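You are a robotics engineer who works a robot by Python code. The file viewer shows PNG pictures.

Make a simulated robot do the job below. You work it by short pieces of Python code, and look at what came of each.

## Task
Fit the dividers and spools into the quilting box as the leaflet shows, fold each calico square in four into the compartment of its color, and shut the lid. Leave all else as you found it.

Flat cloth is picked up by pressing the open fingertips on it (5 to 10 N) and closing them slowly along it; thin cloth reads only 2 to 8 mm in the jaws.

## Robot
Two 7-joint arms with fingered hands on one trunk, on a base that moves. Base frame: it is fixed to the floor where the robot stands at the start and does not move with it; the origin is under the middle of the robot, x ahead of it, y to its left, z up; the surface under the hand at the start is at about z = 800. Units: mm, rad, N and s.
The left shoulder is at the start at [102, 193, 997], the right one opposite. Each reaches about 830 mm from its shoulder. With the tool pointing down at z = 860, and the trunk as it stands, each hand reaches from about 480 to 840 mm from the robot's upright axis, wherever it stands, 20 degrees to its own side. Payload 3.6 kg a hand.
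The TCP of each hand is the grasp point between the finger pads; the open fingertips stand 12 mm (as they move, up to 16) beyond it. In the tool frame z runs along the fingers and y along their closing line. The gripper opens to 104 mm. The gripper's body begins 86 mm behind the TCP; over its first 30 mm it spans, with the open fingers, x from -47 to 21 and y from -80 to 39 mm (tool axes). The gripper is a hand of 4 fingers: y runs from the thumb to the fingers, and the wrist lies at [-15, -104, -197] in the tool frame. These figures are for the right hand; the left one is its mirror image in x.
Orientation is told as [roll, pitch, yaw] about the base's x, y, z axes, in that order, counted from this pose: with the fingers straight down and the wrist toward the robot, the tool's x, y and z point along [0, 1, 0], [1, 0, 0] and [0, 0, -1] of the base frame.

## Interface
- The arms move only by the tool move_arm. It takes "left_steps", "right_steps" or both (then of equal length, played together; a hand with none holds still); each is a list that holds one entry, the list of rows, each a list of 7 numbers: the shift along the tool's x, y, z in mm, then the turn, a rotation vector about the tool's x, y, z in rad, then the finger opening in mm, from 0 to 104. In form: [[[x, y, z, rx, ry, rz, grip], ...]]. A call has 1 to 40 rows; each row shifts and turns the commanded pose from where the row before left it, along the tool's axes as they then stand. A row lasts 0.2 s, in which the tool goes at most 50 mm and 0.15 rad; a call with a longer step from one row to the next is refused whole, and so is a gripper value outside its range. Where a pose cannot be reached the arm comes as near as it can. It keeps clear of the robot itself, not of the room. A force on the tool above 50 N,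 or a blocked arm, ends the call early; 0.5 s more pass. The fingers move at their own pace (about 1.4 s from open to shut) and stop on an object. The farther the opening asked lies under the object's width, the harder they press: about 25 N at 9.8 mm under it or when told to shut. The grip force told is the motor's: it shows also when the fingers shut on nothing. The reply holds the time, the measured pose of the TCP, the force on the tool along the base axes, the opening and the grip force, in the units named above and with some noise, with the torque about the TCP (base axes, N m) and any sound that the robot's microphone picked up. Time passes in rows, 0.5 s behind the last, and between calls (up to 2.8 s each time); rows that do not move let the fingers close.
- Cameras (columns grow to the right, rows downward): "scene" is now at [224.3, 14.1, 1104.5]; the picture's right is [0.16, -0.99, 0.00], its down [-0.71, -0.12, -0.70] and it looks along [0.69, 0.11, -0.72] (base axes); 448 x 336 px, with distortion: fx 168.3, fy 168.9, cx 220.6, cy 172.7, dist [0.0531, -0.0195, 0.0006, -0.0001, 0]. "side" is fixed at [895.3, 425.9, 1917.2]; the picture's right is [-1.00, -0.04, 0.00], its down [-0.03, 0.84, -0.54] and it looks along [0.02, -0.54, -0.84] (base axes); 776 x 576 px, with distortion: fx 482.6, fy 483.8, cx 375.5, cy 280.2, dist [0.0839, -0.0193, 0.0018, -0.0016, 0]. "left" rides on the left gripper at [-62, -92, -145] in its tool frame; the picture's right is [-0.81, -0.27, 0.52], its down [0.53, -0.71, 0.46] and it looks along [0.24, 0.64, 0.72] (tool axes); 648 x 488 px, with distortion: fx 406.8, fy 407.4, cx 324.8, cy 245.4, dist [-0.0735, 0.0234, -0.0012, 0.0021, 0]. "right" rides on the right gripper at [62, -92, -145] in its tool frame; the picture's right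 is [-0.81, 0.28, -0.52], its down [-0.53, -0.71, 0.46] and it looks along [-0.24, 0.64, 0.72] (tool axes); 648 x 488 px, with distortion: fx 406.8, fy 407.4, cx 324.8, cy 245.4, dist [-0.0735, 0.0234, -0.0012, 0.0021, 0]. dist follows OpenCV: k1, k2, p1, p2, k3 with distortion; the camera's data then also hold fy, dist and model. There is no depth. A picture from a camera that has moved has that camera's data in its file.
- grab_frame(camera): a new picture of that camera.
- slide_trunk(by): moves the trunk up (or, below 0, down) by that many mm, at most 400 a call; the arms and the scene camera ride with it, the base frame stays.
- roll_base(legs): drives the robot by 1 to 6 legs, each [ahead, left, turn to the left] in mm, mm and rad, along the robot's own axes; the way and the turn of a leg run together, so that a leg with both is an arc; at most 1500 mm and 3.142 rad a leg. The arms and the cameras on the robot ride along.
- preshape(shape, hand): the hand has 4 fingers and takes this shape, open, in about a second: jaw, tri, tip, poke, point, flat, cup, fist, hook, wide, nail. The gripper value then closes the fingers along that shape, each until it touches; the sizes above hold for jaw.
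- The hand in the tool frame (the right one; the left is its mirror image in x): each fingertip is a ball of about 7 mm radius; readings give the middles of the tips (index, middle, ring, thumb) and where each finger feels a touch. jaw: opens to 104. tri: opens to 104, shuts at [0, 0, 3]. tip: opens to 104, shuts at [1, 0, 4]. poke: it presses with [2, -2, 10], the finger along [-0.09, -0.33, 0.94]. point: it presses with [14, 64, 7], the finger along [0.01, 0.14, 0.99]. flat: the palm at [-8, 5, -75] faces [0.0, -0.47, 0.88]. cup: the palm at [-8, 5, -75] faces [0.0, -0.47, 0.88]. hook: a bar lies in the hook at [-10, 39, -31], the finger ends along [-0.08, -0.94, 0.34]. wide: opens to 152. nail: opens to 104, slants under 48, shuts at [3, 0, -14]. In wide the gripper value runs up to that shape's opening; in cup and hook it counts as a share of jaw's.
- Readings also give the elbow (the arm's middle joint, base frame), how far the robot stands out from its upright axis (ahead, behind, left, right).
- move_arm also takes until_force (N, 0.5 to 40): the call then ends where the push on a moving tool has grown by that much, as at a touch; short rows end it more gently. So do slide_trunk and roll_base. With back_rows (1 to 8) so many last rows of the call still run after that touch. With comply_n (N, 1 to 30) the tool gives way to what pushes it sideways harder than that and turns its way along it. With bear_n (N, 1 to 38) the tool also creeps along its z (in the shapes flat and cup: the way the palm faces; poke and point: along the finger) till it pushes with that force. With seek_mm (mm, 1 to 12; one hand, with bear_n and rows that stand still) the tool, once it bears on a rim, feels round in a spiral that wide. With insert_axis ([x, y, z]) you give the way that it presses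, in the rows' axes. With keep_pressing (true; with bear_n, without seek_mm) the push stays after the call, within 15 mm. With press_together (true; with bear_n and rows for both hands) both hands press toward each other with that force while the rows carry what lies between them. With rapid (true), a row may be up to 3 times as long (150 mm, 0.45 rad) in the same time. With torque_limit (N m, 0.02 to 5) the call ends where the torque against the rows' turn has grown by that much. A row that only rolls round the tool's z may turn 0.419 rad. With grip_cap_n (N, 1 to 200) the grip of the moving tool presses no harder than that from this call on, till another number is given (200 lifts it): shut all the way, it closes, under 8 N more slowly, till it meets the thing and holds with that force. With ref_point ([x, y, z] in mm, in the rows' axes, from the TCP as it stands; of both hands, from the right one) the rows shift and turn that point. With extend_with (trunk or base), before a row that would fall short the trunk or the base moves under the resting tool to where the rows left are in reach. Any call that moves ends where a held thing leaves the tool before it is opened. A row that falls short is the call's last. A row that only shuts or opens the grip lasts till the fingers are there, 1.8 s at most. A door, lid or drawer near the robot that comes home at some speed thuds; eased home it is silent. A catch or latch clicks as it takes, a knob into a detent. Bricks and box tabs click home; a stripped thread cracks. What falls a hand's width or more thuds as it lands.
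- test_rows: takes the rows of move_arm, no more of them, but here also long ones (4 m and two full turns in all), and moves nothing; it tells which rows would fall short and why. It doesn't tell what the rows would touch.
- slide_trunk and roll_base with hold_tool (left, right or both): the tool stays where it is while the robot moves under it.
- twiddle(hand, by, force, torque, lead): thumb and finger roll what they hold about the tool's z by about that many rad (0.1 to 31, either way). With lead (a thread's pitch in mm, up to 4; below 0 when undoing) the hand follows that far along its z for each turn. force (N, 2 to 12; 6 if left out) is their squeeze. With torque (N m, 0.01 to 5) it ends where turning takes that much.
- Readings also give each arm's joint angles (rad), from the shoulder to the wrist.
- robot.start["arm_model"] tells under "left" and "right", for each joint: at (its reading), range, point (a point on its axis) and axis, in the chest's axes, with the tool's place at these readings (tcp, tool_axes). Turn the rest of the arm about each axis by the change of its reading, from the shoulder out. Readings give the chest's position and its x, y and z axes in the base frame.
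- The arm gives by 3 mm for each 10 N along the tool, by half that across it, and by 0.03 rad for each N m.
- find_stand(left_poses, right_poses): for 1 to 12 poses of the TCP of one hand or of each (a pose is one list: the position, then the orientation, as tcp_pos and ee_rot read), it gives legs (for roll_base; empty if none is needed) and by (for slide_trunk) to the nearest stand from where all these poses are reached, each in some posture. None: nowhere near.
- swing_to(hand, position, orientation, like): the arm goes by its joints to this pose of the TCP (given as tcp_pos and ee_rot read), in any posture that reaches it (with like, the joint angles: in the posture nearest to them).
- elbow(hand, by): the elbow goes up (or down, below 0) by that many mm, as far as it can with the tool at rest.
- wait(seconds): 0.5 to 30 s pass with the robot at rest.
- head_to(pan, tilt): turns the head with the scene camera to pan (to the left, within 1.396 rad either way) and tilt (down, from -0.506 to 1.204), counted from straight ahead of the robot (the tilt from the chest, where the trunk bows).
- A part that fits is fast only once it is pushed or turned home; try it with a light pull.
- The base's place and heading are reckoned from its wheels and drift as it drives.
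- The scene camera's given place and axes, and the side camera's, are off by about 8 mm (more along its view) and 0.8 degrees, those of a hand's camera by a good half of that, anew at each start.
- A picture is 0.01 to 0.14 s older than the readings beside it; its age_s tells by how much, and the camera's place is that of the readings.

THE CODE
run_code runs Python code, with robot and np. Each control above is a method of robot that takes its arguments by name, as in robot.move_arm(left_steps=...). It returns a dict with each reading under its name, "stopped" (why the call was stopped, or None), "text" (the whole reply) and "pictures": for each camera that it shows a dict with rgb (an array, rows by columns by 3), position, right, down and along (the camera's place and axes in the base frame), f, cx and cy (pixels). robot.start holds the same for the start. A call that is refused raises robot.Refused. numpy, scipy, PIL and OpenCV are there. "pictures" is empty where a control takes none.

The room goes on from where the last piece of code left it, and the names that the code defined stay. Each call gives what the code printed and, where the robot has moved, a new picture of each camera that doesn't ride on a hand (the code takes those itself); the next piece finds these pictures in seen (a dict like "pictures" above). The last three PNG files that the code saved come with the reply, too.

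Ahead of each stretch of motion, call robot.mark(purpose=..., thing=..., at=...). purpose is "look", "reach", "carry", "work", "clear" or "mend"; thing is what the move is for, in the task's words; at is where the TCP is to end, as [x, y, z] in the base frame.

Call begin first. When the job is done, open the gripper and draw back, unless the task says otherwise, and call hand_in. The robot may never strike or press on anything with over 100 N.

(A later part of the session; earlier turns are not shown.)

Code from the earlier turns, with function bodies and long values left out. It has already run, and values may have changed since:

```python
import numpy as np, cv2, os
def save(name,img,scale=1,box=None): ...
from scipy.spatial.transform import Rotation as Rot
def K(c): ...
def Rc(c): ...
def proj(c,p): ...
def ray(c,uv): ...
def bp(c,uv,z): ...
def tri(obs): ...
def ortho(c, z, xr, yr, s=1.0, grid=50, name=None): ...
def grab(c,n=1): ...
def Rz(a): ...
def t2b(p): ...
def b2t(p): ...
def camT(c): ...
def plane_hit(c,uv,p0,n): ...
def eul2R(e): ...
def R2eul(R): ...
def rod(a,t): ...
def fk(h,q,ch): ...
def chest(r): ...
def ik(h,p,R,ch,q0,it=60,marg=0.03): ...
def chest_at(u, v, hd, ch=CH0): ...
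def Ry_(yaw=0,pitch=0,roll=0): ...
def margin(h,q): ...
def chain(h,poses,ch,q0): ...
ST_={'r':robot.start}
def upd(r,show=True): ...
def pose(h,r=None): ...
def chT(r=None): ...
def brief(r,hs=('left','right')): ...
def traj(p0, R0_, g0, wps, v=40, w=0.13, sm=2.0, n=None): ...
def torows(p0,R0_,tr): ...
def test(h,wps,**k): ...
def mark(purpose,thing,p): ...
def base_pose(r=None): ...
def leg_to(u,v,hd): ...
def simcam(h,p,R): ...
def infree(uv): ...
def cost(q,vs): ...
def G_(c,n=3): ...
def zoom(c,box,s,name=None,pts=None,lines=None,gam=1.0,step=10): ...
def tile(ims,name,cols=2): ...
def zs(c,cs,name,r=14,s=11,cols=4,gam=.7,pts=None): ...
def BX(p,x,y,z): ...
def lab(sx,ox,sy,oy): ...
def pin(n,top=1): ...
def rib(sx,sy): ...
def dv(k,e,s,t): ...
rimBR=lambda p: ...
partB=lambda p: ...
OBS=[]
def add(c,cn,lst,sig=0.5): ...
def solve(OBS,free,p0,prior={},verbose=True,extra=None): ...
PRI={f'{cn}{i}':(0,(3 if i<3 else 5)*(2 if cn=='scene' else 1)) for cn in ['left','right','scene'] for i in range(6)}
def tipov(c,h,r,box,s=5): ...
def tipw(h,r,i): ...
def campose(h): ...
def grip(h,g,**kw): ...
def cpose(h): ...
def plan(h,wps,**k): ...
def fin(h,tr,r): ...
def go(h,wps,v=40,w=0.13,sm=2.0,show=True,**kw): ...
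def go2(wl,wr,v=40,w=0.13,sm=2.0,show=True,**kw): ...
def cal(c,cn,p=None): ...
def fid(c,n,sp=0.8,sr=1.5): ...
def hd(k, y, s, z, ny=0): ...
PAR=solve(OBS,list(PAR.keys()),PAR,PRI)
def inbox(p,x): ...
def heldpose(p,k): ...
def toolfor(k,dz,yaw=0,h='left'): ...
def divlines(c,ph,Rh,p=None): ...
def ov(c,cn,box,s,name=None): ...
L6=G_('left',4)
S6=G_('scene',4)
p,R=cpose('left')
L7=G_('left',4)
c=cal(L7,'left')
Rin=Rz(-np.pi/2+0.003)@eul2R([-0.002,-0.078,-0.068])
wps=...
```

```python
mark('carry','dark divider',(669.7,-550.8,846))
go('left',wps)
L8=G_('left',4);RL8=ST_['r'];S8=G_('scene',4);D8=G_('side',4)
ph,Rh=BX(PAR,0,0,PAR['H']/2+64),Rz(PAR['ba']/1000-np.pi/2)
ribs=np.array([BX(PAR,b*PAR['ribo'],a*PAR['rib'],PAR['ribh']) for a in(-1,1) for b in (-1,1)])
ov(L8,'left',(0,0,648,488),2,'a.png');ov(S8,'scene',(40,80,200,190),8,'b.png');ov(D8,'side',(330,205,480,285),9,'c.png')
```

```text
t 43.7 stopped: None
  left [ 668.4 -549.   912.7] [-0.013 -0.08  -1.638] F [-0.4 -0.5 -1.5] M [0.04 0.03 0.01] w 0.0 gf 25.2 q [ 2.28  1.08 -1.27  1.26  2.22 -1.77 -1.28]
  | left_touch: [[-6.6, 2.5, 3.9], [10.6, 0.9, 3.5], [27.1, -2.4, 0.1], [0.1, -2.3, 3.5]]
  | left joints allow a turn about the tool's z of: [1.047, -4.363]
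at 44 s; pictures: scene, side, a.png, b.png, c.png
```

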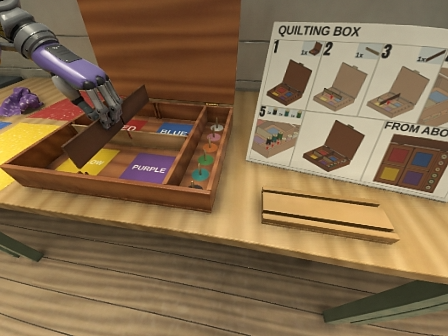

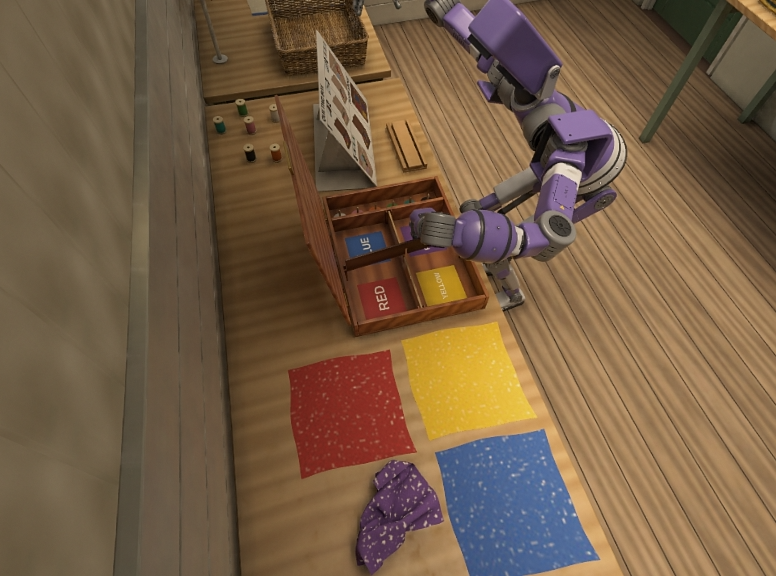

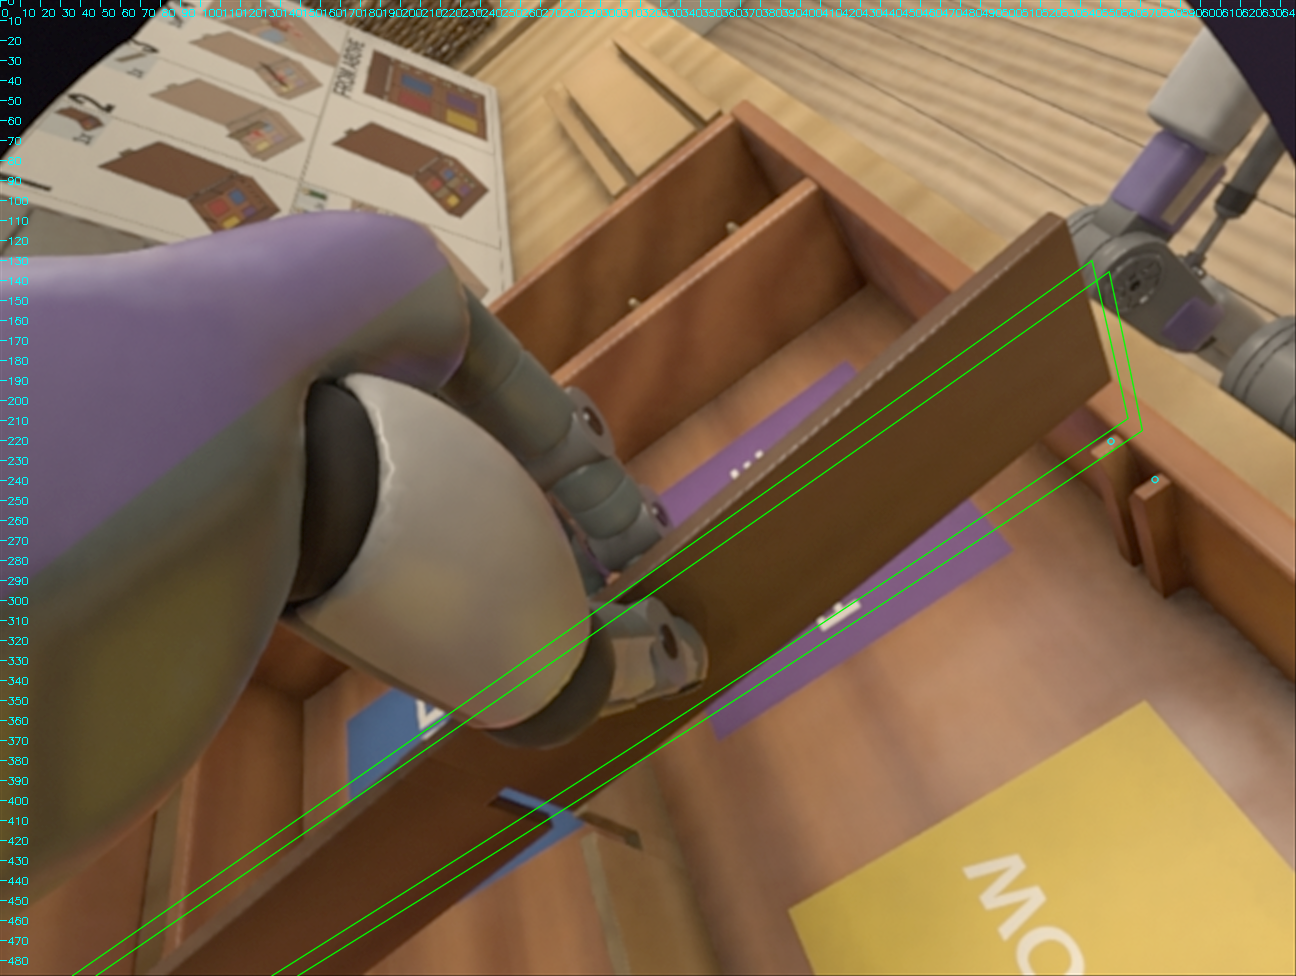

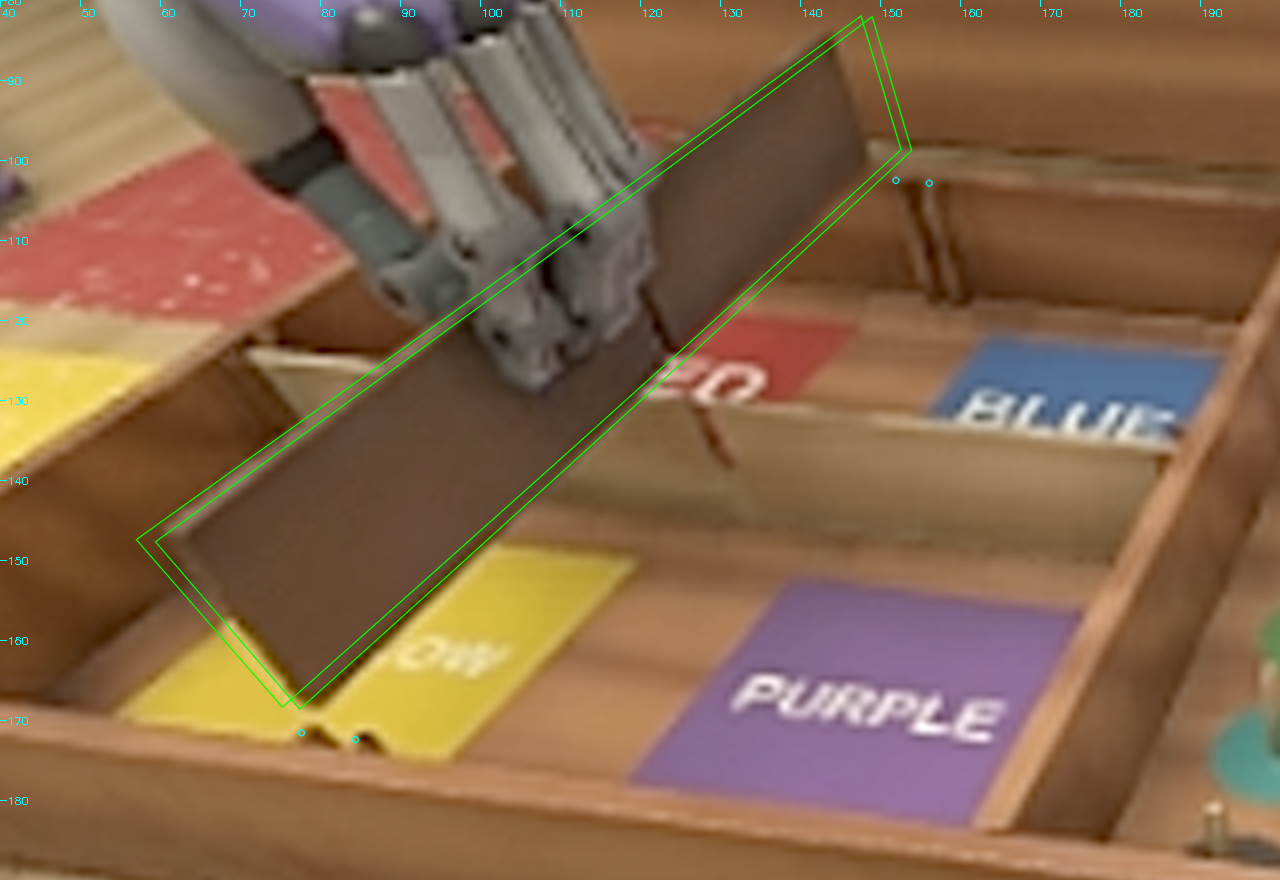

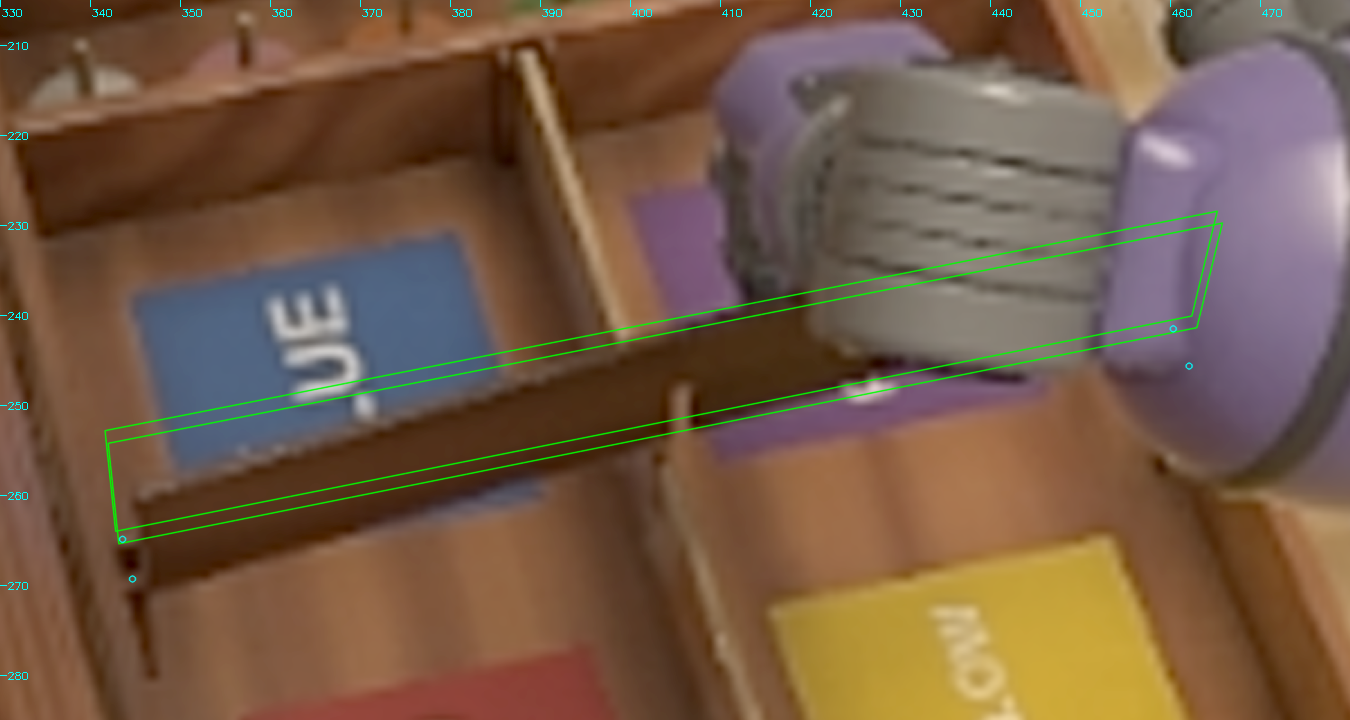

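```python
zs(L8,[(528,109),(556,190),(250,400),(280,412),(555,224),(576,242),(584,298),(425,181),(506,274),(358,370),(573,350),(394,455),(366,57),(405,91),(316,420),(292,410)],'a.png')
zs(S8,[(61,147),(78,167),(143,85),(149,100),(123,124),(83,172)],'b.png',r=9,s=20,cols=3)
zs(D8,[(345,261),(346,271),(406,252)],'c.png',r=10,s=20,cols=3,gam=.55)
```

```text
at 44 s; pictures: a.png, b.png, c.png
```

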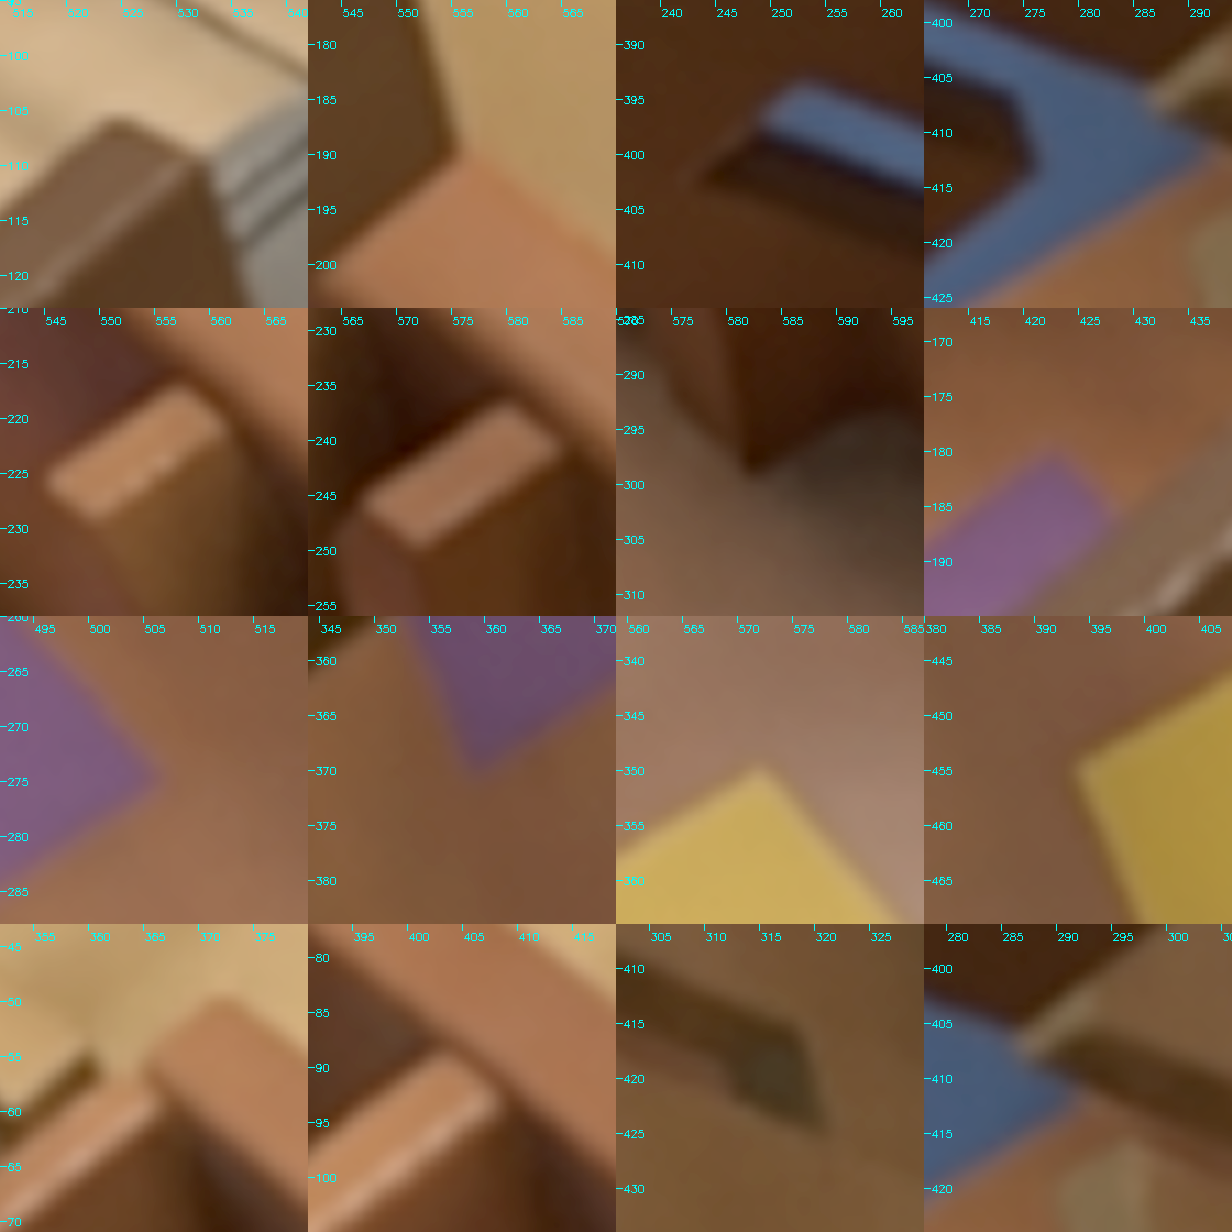

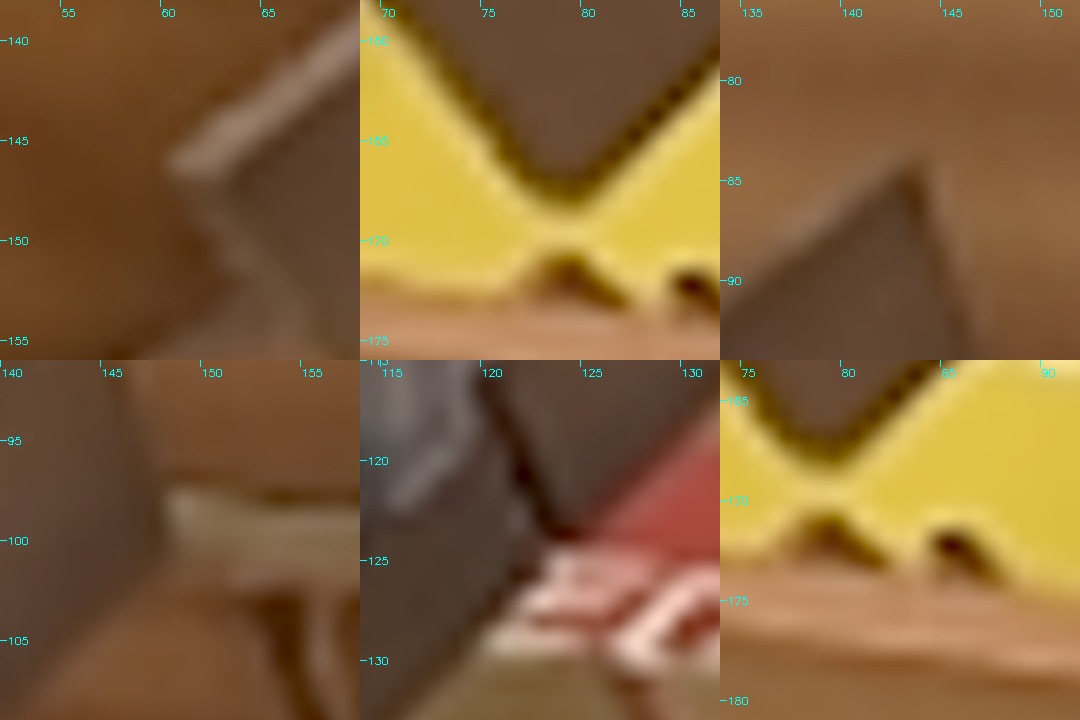

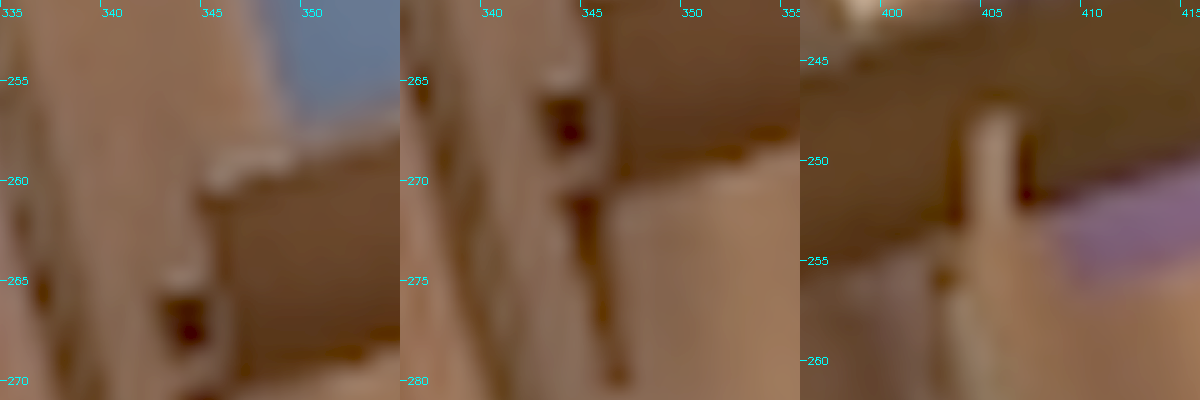

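```python
for c,n in [(L8,'L8'),(S8,'S8')]: fid(c,n)
def hd2(k,y,s,z,ny=0):
    return lambda p:np.array([p[k+'x'],p[k+'y'],p[k+'z']])+Rot.from_euler('xyz',[p[k+'rx']/1000,p[k+'ry']/1000,p[k+'rz']/1000]).as_matrix()@np.array([s*p['th'],y*p['LD']+ny*3,(z-0.5)*p['H']])
def ribx(sx,sy): return lambda p:BX(p,sx*p['ribx'],sy*p['rib'],p['ribh'])
PAR.update(kx=725,ky=-548,kz=903,krx=0,kry=0,krz=-1500,LD=164.5,ribx=162,lny=0,lnx=0);PRI['lnx']=(0,0.5)
add(L8,'left',[(hd2('k',-1,1,1),(524.5,100.7)),(hd2('k',-1,-1,1),(532.5,105)),(hd2('k',-1,-1,0),(555.8,190)),(hd2('k',0,-1,.5,1),(243,402.2)),(hd2('k',0,-1,.5,-1),(253.3,393.2)),
 (ribx(-1,-1),(553.5,223)),(ribx(-1,1),(576,243.2)),(lab(-1,1,-1,1),(422.8,179.4)),(lab(-1,1,-1,-1),(506.8,274.4)),(lab(-1,-1,-1,-1),(358.7,371)),(lab(-1,1,1,-1),(572,349.4)),(lab(-1,-1,1,-1),(393.3,454.4)),
 (lambda p:BX(p,-p['a'],-p['wr'],p['hr']),(367,60)),(lambda p:BX(p,-p['a'],-p['b'],p['hr']),(408.5,93.5)),(lambda p:BX(p,p['lnx']-2.3,p['lny'],24.6),(319.6,420.4))],0.6)
add(S8,'scene',[(hd2('k',-1,0,1),(61.5,146.6)),(hd2('k',-1,0,0),(79,168.6)),(hd2('k',1,1,1),(144,84)),(hd2('k',1,1,0),(148.3,101)),(lab(-1,-1,1,-1),(120.2,149.8)),(lab(-1,-1,-1,-1),(138.6,152.2)),(lab(1,1,1,-1),(147.7,120.5))],0.5)
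add(D8,'side',[(hd2('k',1,-1,1),(345.2,261)),(hd2('k',1,-1,0),(346.4,270.6)),(hd2('k',0,-1,.5),(405.6,247.3)),(ribx(1,-1),(344,264.8)),(lab(1,1,-1,1),(344.4,238)),(lab(-1,1,1,-1),(453.5,264.2))],0.5)
PAR=solve(OBS,list(PAR.keys()),PAR,PRI)
for e in (1,-1):
    for z in (0,1): print(e,z,inbox(PAR,hd2('k',e,0,z)(PAR)))
pt,Rt=toolfor('k',57,-np.pi/2);print(pt,R2eul(Rt))
```

```text
{'bu': '726.4±0.7', 'bv': '-548.7±0.7', 'ba': '2.9±2.0', 'zf': '814.3±1.2', 'hr': '53.0±0.5', 'a': '164.6±0.6', 'b': '166.0±0.5', 'l': '54.8±0.1', 'd': '82.7±0.2', 'py': '-213.0±0.5', 'ps': '54.0±0.2', 'ph': '33.6±0.4', 'rr': '20.0±1.0', 'rib': '7.3±0.1', 'ribh': '52.0±0.3', 'ribo': '161.9±0.4', 'wr': '250.8±0.7', 'pt': '9.0±1.0', 'Lu': '561.9±0.8', 'Lv': '-1018.6±0.7', 'La': '2.9±2.1', 'Du': '612.9±0.9', 'Dv': '-1018.5±0.7', 'Da': '1.9±2.2', 'LL': '164.7±0.3', 'th': '2.2±0.1', 'zt': '859.6±1.2', 'H': '49.6±0.3', 'left0': '-1.0±0.8', 'left1': '6.3±0.7', 'left2': '7.9±1.2', 'left3': '-3.1±1.7', 'left4': '3.6±1.7', 'left5': '-4.5±1.7', 'right0': '-4.7±1.4', 'right1': '-0.4±1.4', 'right2': '0.9±1.8', 'right3': '1.4±3.7', 'right4': '-0.2±3.4', 'right5': '6.7±2.8', 'scene0': '1.7±1.3', 'scene1': '-0.7±1.6', 'scene2': '-3.2±1.4', 'scene3': '-4.3±3.6', 'scene4': '0.7±2.3', 'scene5': '-9.4±2.0', 'side0': '7.9±5.8', 'side1': '6.4±6.3', 'side2': '0.8±4.7', 'side3': '-2.6±4.8', 'side4': '6.2±4.3', 'side5': '-2.5±3.3', 'L0_0': '-0.2±0.6', 'L0_1': '0.4±0.6', 'L0_2': '-0.6±0.5', 'L0_3': '-0.3±1.2', 'L0_4': '0.4±1.2', 'L0_5': '-0.8±1.1', 'L1_0': '-1.0±0.6', 'L1_1': '-0.0±0.5', 'L1_2': '0.4±0.6', 'L1_3': '0.3±1.2', 'L1_4': '1.3±1.3', 'L1_5': '-0.4±1.1', 'L2_0': '-0.5±0.6', 'L2_1': '-0.0±0.6', 'L2_2': '-0.0±0.7', 'L2_3': '0.1±1.4', 'L2_4': '-0.1±1.4', 'L2_5': '0.2±1.3', 'L4_0': '0.6±0.6', 'L4_1': '-0.5±0.6', 'L4_2':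 '0.2±0.6', 'L4_3': '0.1±1.2', 'L4_4': '-0.2±1.3', 'L4_5': '0.3±1.1', 'S4_0': '-0.2±0.7', 'S4_1': '-0.0±0.6', 'S4_2': '-0.1±0.7', 'S4_3': '0.0±1.3', 'S4_4': '0.4±1.2', 'S4_5': '0.1±1.4', 'hx': '722.5±0.8', 'hy': '-547.9±0.7', 'hz': '902.1±1.3', 'hrx': '7.8±3.0', 'hry': '75.8±6.5', 'hrz': '70.7±3.3', 'nw': '2.4±0.4', 'L8_0': '0.5±0.7', 'L8_1': '0.1±0.7', 'L8_2': '0.3±0.7', 'L8_3': '-0.7±1.3', 'L8_4': '-0.6±1.4', 'L8_5': '0.4±1.3', 'S8_0': '-0.0±0.7', 'S8_1': '-0.2±0.7', 'S8_2': '-0.3±0.7', 'S8_3': '-0.6±1.3', 'S8_4': '0.2±1.2', 'S8_5': '-0.1±1.4', 'kx': '722.5±0.8', 'ky': '-546.2±0.8', 'kz': '903.8±1.3', 'krx': '-30.1±4.0', 'kry': '3.9±10.4', 'krz': '-1475.4±3.7', 'LD': '164.8±0.7', 'ribx': '162.0±0.5', 'lny': '-0.4±0.4', 'lnx': '-0.2±0.3'}
rms 0.64 big [(114, [555.8, 190.0], [1.2, -4.1])]
1 0 [159.381  17.806  59.805]
1 1 [160.887  17.753 109.374]
-1 0 [-168.72   -12.676   69.74 ]
-1 1 [-167.214  -12.729  119.309]
[ 673.201 -548.403  902.638] [ 0.028 -0.077 -1.731]
at 44 s; pictures: none, as the robot has not moved
```

```python
PAR['nd']=0.5;PRI['nd']=(0.52,0.04)
def hdn(k,s,ny): return lambda p:hd2(k,0,s,p['nd'],ny)(p)
for i,o in enumerate(OBS):
    if o[0] is L8 and tuple(o[3])==(243,402.2): OBS[i]=(o[0],o[1],hdn('k',-1,1),o[3],o[4])
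    if o[0] is L8 and tuple(o[3])==(253.3,393.2): OBS[i]=(o[0],o[1],hdn('k',-1,-1),o[3],o[4])
    if o[0] is D8 and tuple(o[3])==(405.6,247.3): OBS[i]=(o[0],o[1],hdn('k',-1,0),o[3],o[4])
import io,contextlib
def qsolve(OBS,free,p0,pri,show):
    b=io.StringIO()
    with contextlib.redirect_stdout(b): p=solve(OBS,free,p0,pri)
    l=b.getvalue().split('\n');d=eval(l[0]);print({k:d[k] for k in show});print(l[1]);return p
PAR=qsolve(OBS,list(PAR.keys()),PAR,PRI,['bu','bv','ba','zf','kx','ky','kz','krx','kry','krz','LD','H','lny']);print(PAR['nd'])
pt,Rt=toolfor('k',57.5,-np.pi/2);print(pt,R2eul(Rt))
go('left',[(pt,Rt,None)],v=10,w=0.05)
L9=G_('left',4);S9=G_('scene',4);D9=G_('side',4)
ph,Rh=BX(PAR,0,0,PAR['H']/2+57.5),Rz(PAR['ba']/1000-np.pi/2)
ribs=np.array([ribx(a,b)(PAR) for a in(-1,1) for b in (-1,1)])
ov(L9,'left',(200,60,648,488),2.6,'a.png');ov(S9,'scene',(40,70,200,190),8,'b.png');ov(D9,'side',(330,225,430,285),12,'c.png')
```

```text
{'bu': '726.4±0.7', 'bv': '-548.7±0.7', 'ba': '2.9±2.1', 'zf': '814.3±1.2', 'kx': '722.5±0.8', 'ky': '-546.2±0.8', 'kz': '904.0±1.4', 'krx': '-29.7±4.3', 'kry': '4.0±10.3', 'krz': '-1475.9±4.0', 'LD': '164.8±0.7', 'H': '49.6±0.3', 'lny': '-0.3±0.4'}
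rms 0.64 big [(114, [555.8, 190.0], [1.2, -4.0])]
0.49526427687741004
[ 673.168 -548.399  903.027] [ 0.028 -0.077 -1.73 ]
t 45.0 stopped: None
  left [ 671.9 -547.   902.2] [ 0.016 -0.076 -1.728] F [ 0.4 -0.6  0.6] M [0.03 0.03 0.  ] w 0.0 gf 25.3 q [ 2.25  1.05 -1.26  1.23  2.21 -1.8  -1.39]
  | left_touch: [[-6.5, 2.6, 3.7], [11.0, 1.2, 3.0], [27.1, -2.3, 0.3], [0.0, -2.3, 2.6]]
  | left joints allow a turn about the tool's z of: [1.396, -4.538]
at 45 s; pictures: scene, side, a.png, b.png, c.png
```

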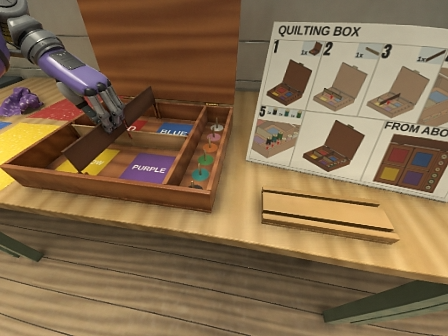

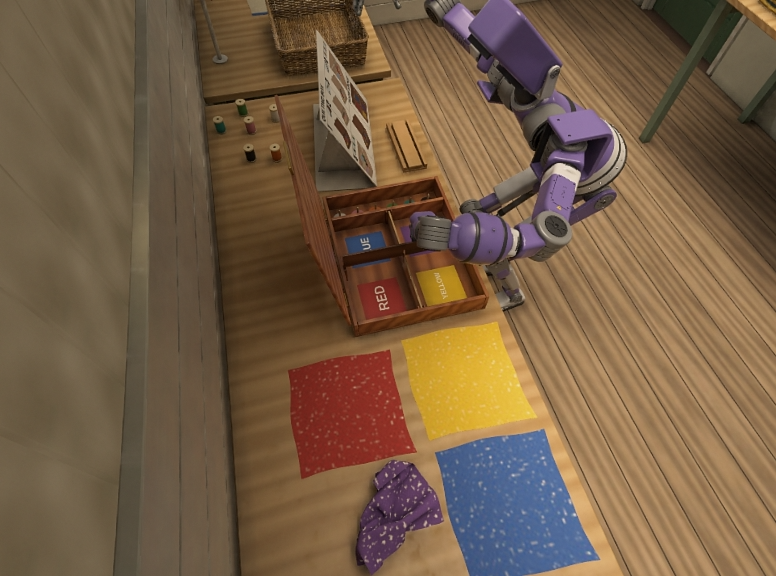

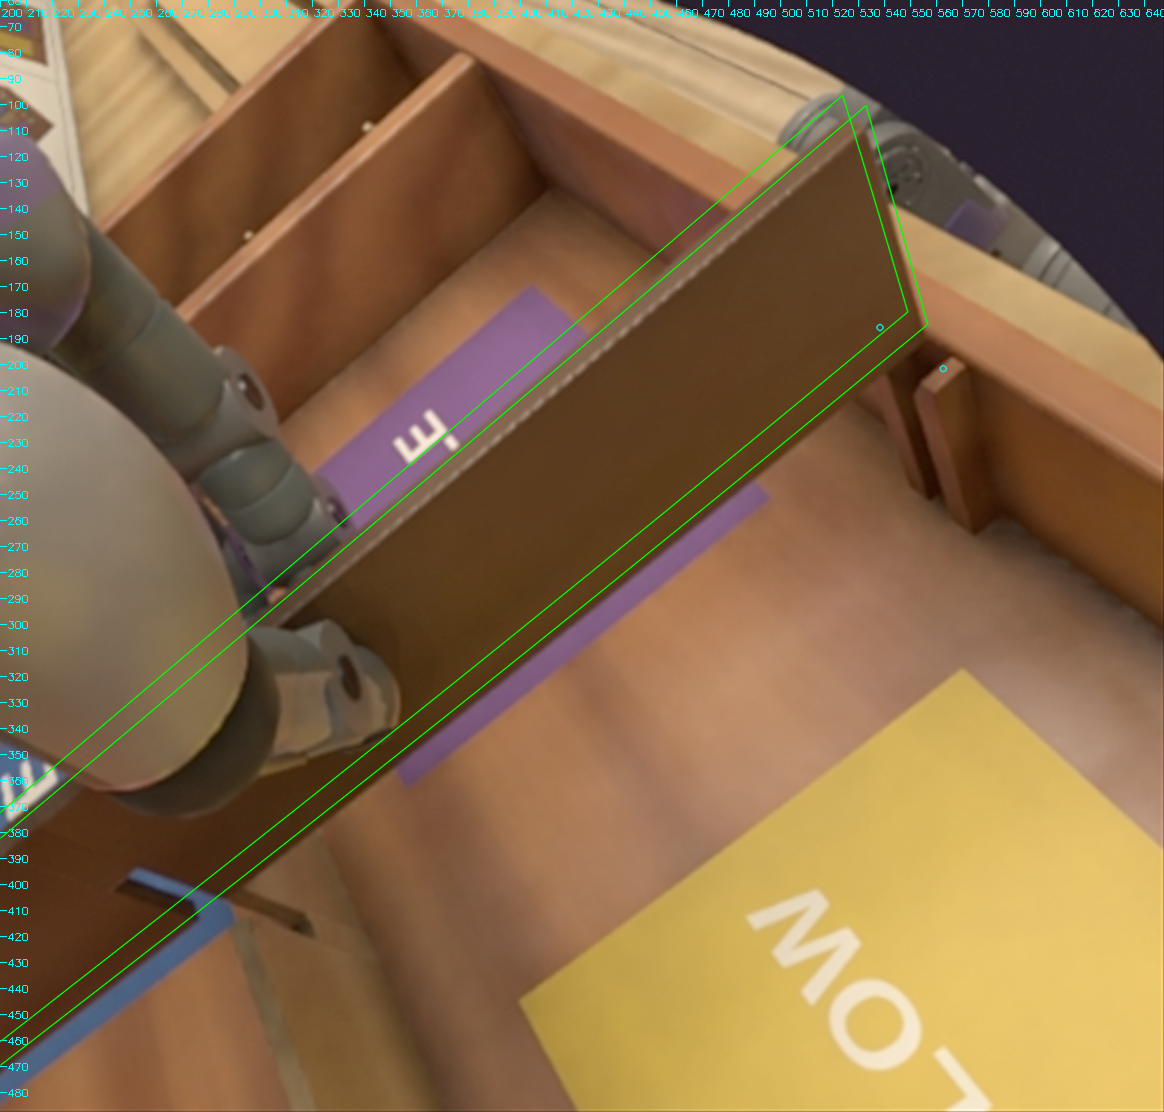

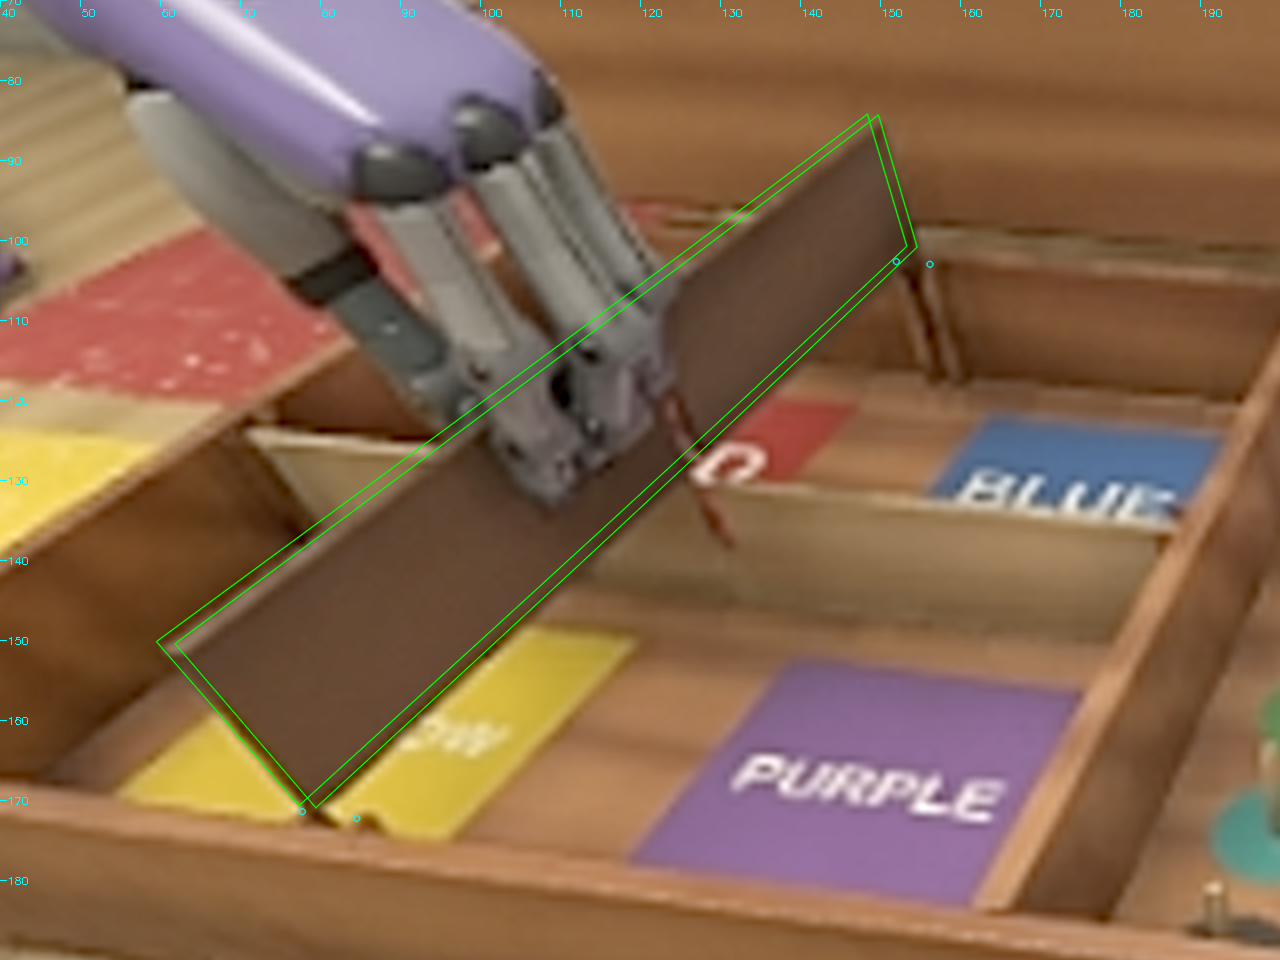

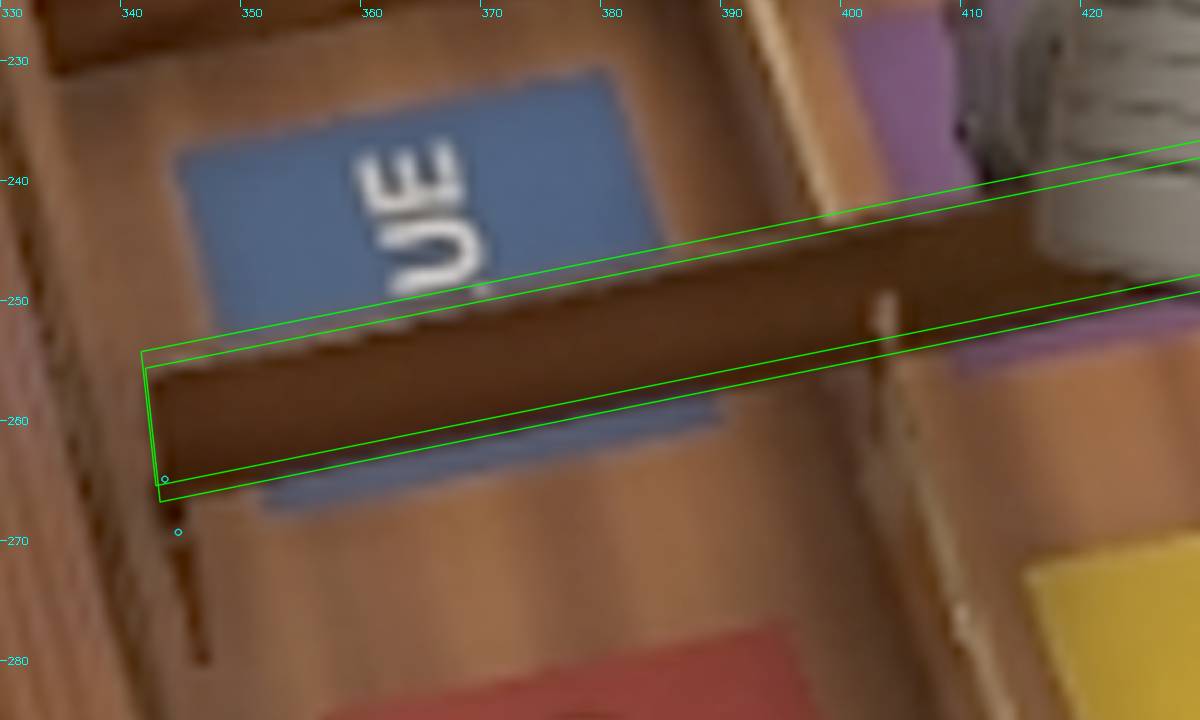

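```python
p,R=cpose('left');print(p)
r=go('left',[(p+[0,-0.5,-2],None,None,3),(p+[0,-0.5,-14],None,None,4),(p+[0,-0.5,-63],None,None,5)],sm=1,until_force=10)
L10=G_('left',4);S10=G_('scene',4);save('a.png',L10['rgb'],2);zoom(S10,(40,80,200,190),8,'b.png',gam=.7)
```

```text
[ 673.168 -548.399  903.027]
  (cmd reset; off by [-0.9 -0.4 38.3] )
t 47.3 stopped: stopped in row 9 (left hand): the force on the tool changed by as much as was asked; the commanded pose now lies on the row's line, as far along as the tool got
  left [ 672.2 -549.3  878.3] [ 0.029 -0.077 -1.73 ] F [-0.4  0.   1.6] M [ 0.01 -0.05  0.02] w 0.5 gf 24.2 q [ 2.19  1.08 -1.25  1.26  2.2  -1.75 -1.42]
  | left_touch: [[-5.5, 3.1, 4.4], [10.0, 0.3, 3.0], [27.4, -2.4, 0.4], [0.6, -3.0, 2.6]]
  | left joints allow a turn about the tool's z of: [1.396, -4.363]
  | stopped in row 9 (left hand): the force on the tool changed by as much as was asked; the commanded pose now lies on the row's line, as far along as the tool got
at 47 s; pictures: scene, side, a.png, b.png
```

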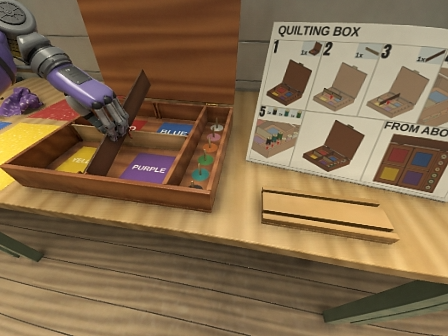

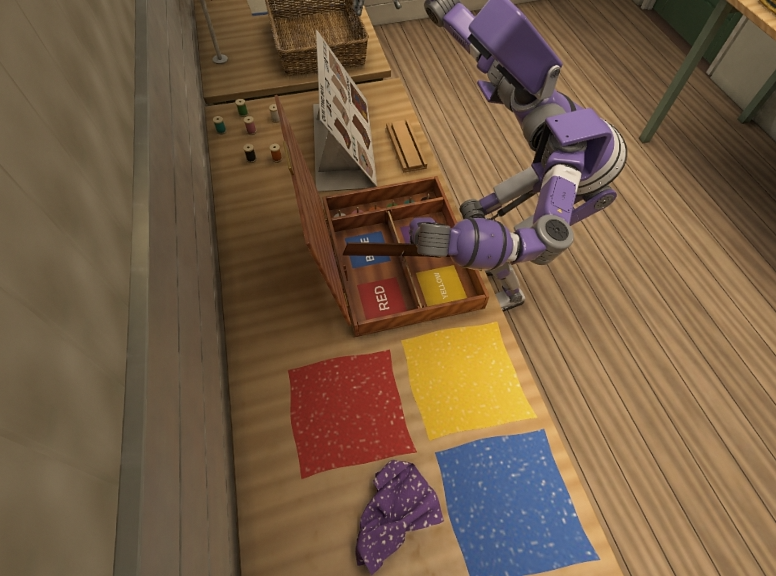

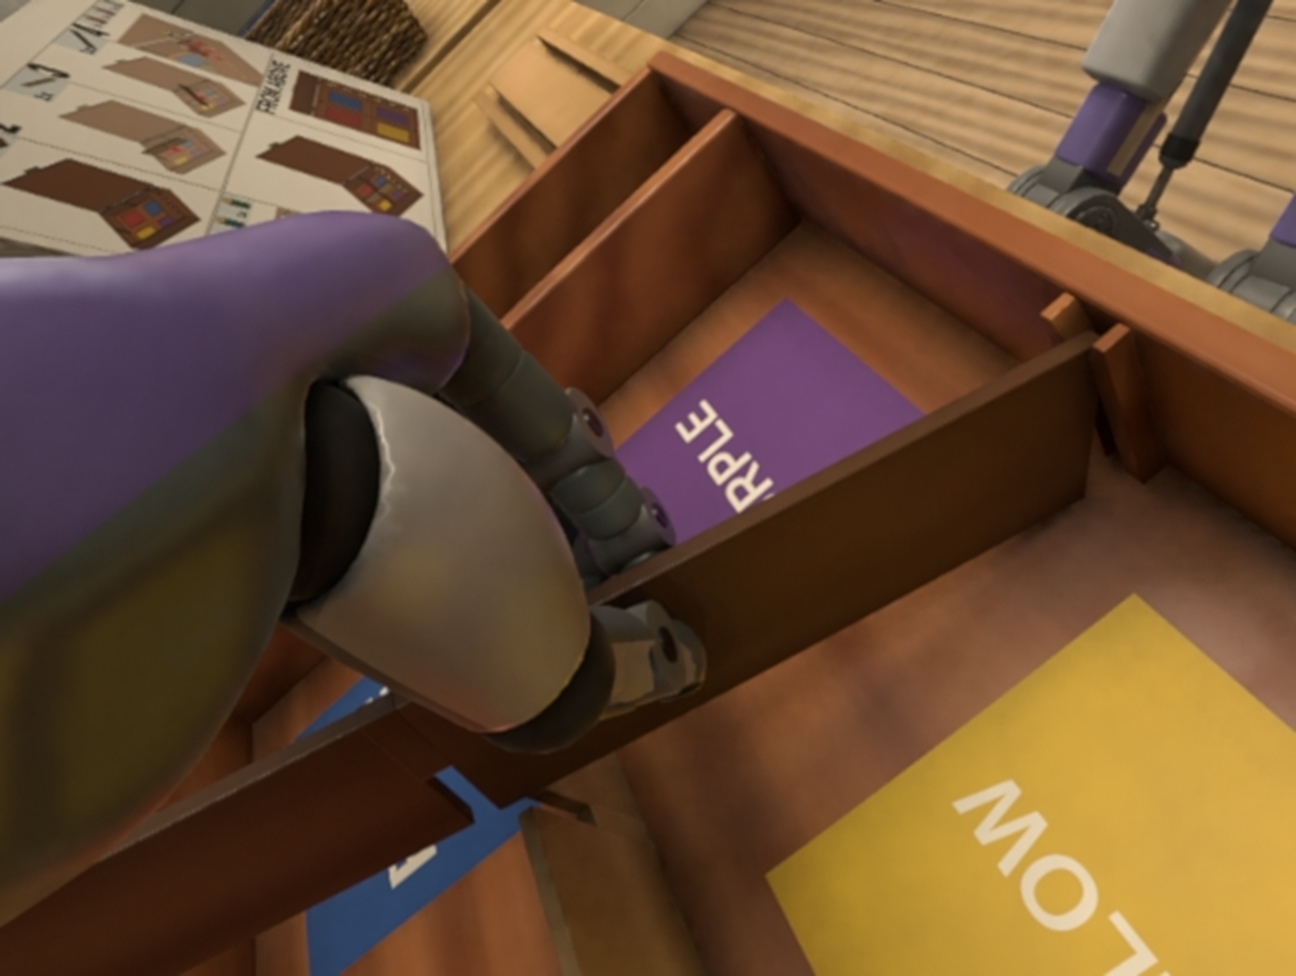

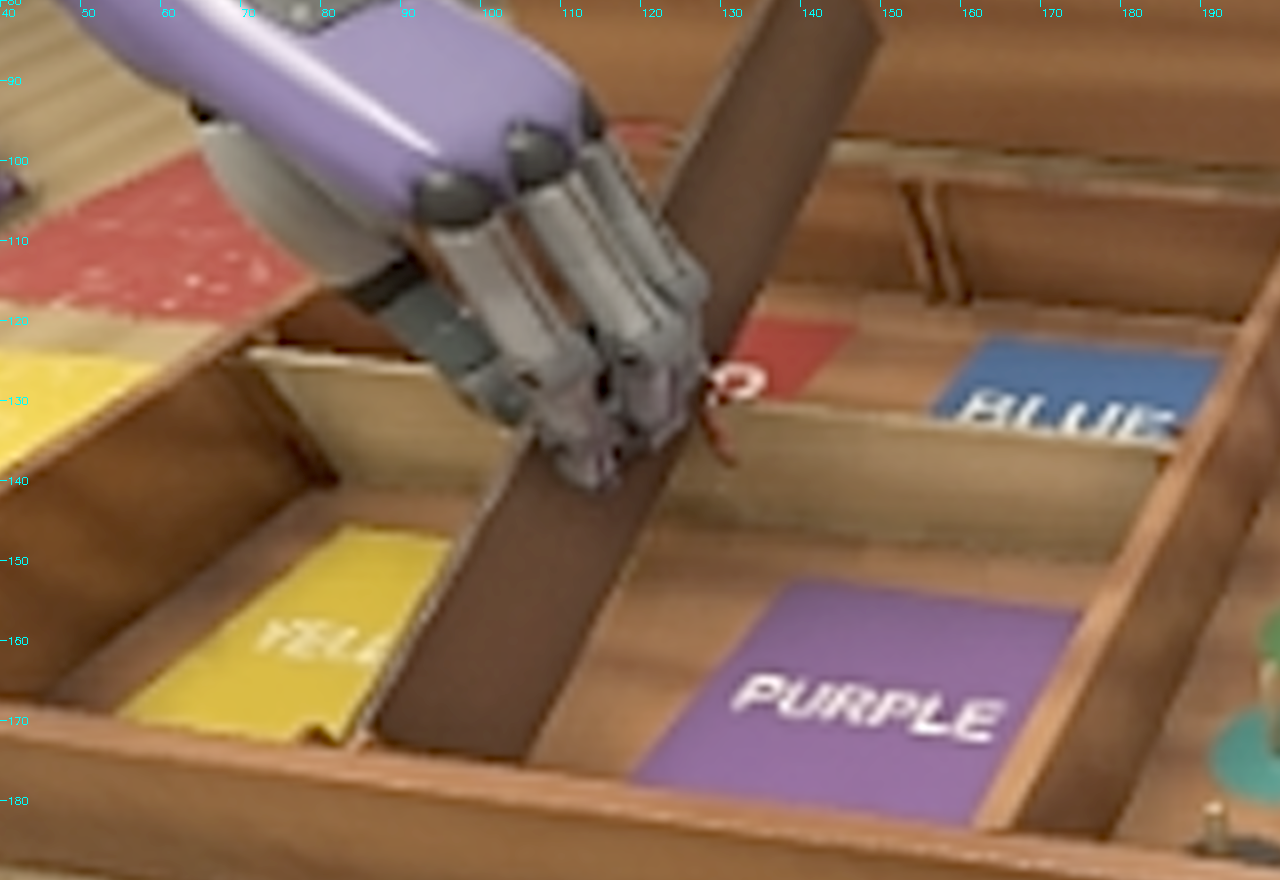

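```python
D10=G_('side',4)
zs(L10,[(545,170),(543,247),(219,386),(236,410),(250,403),(532,155),(557,170),(572,240),(393,149),(567,297),(383,438),(327,35),(368,57),(294,407),(265,408),(401,110)],'a.png',gam=.55)
zs(S10,[(85,171),(141,70),(150,84),(128,128)],'b.png',r=9,s=20,cols=4)
zoom(D10,(330,225,430,285),12,'c.png',gam=.55)
```

```text
at 47 s; pictures: a.png, b.png, c.png
```

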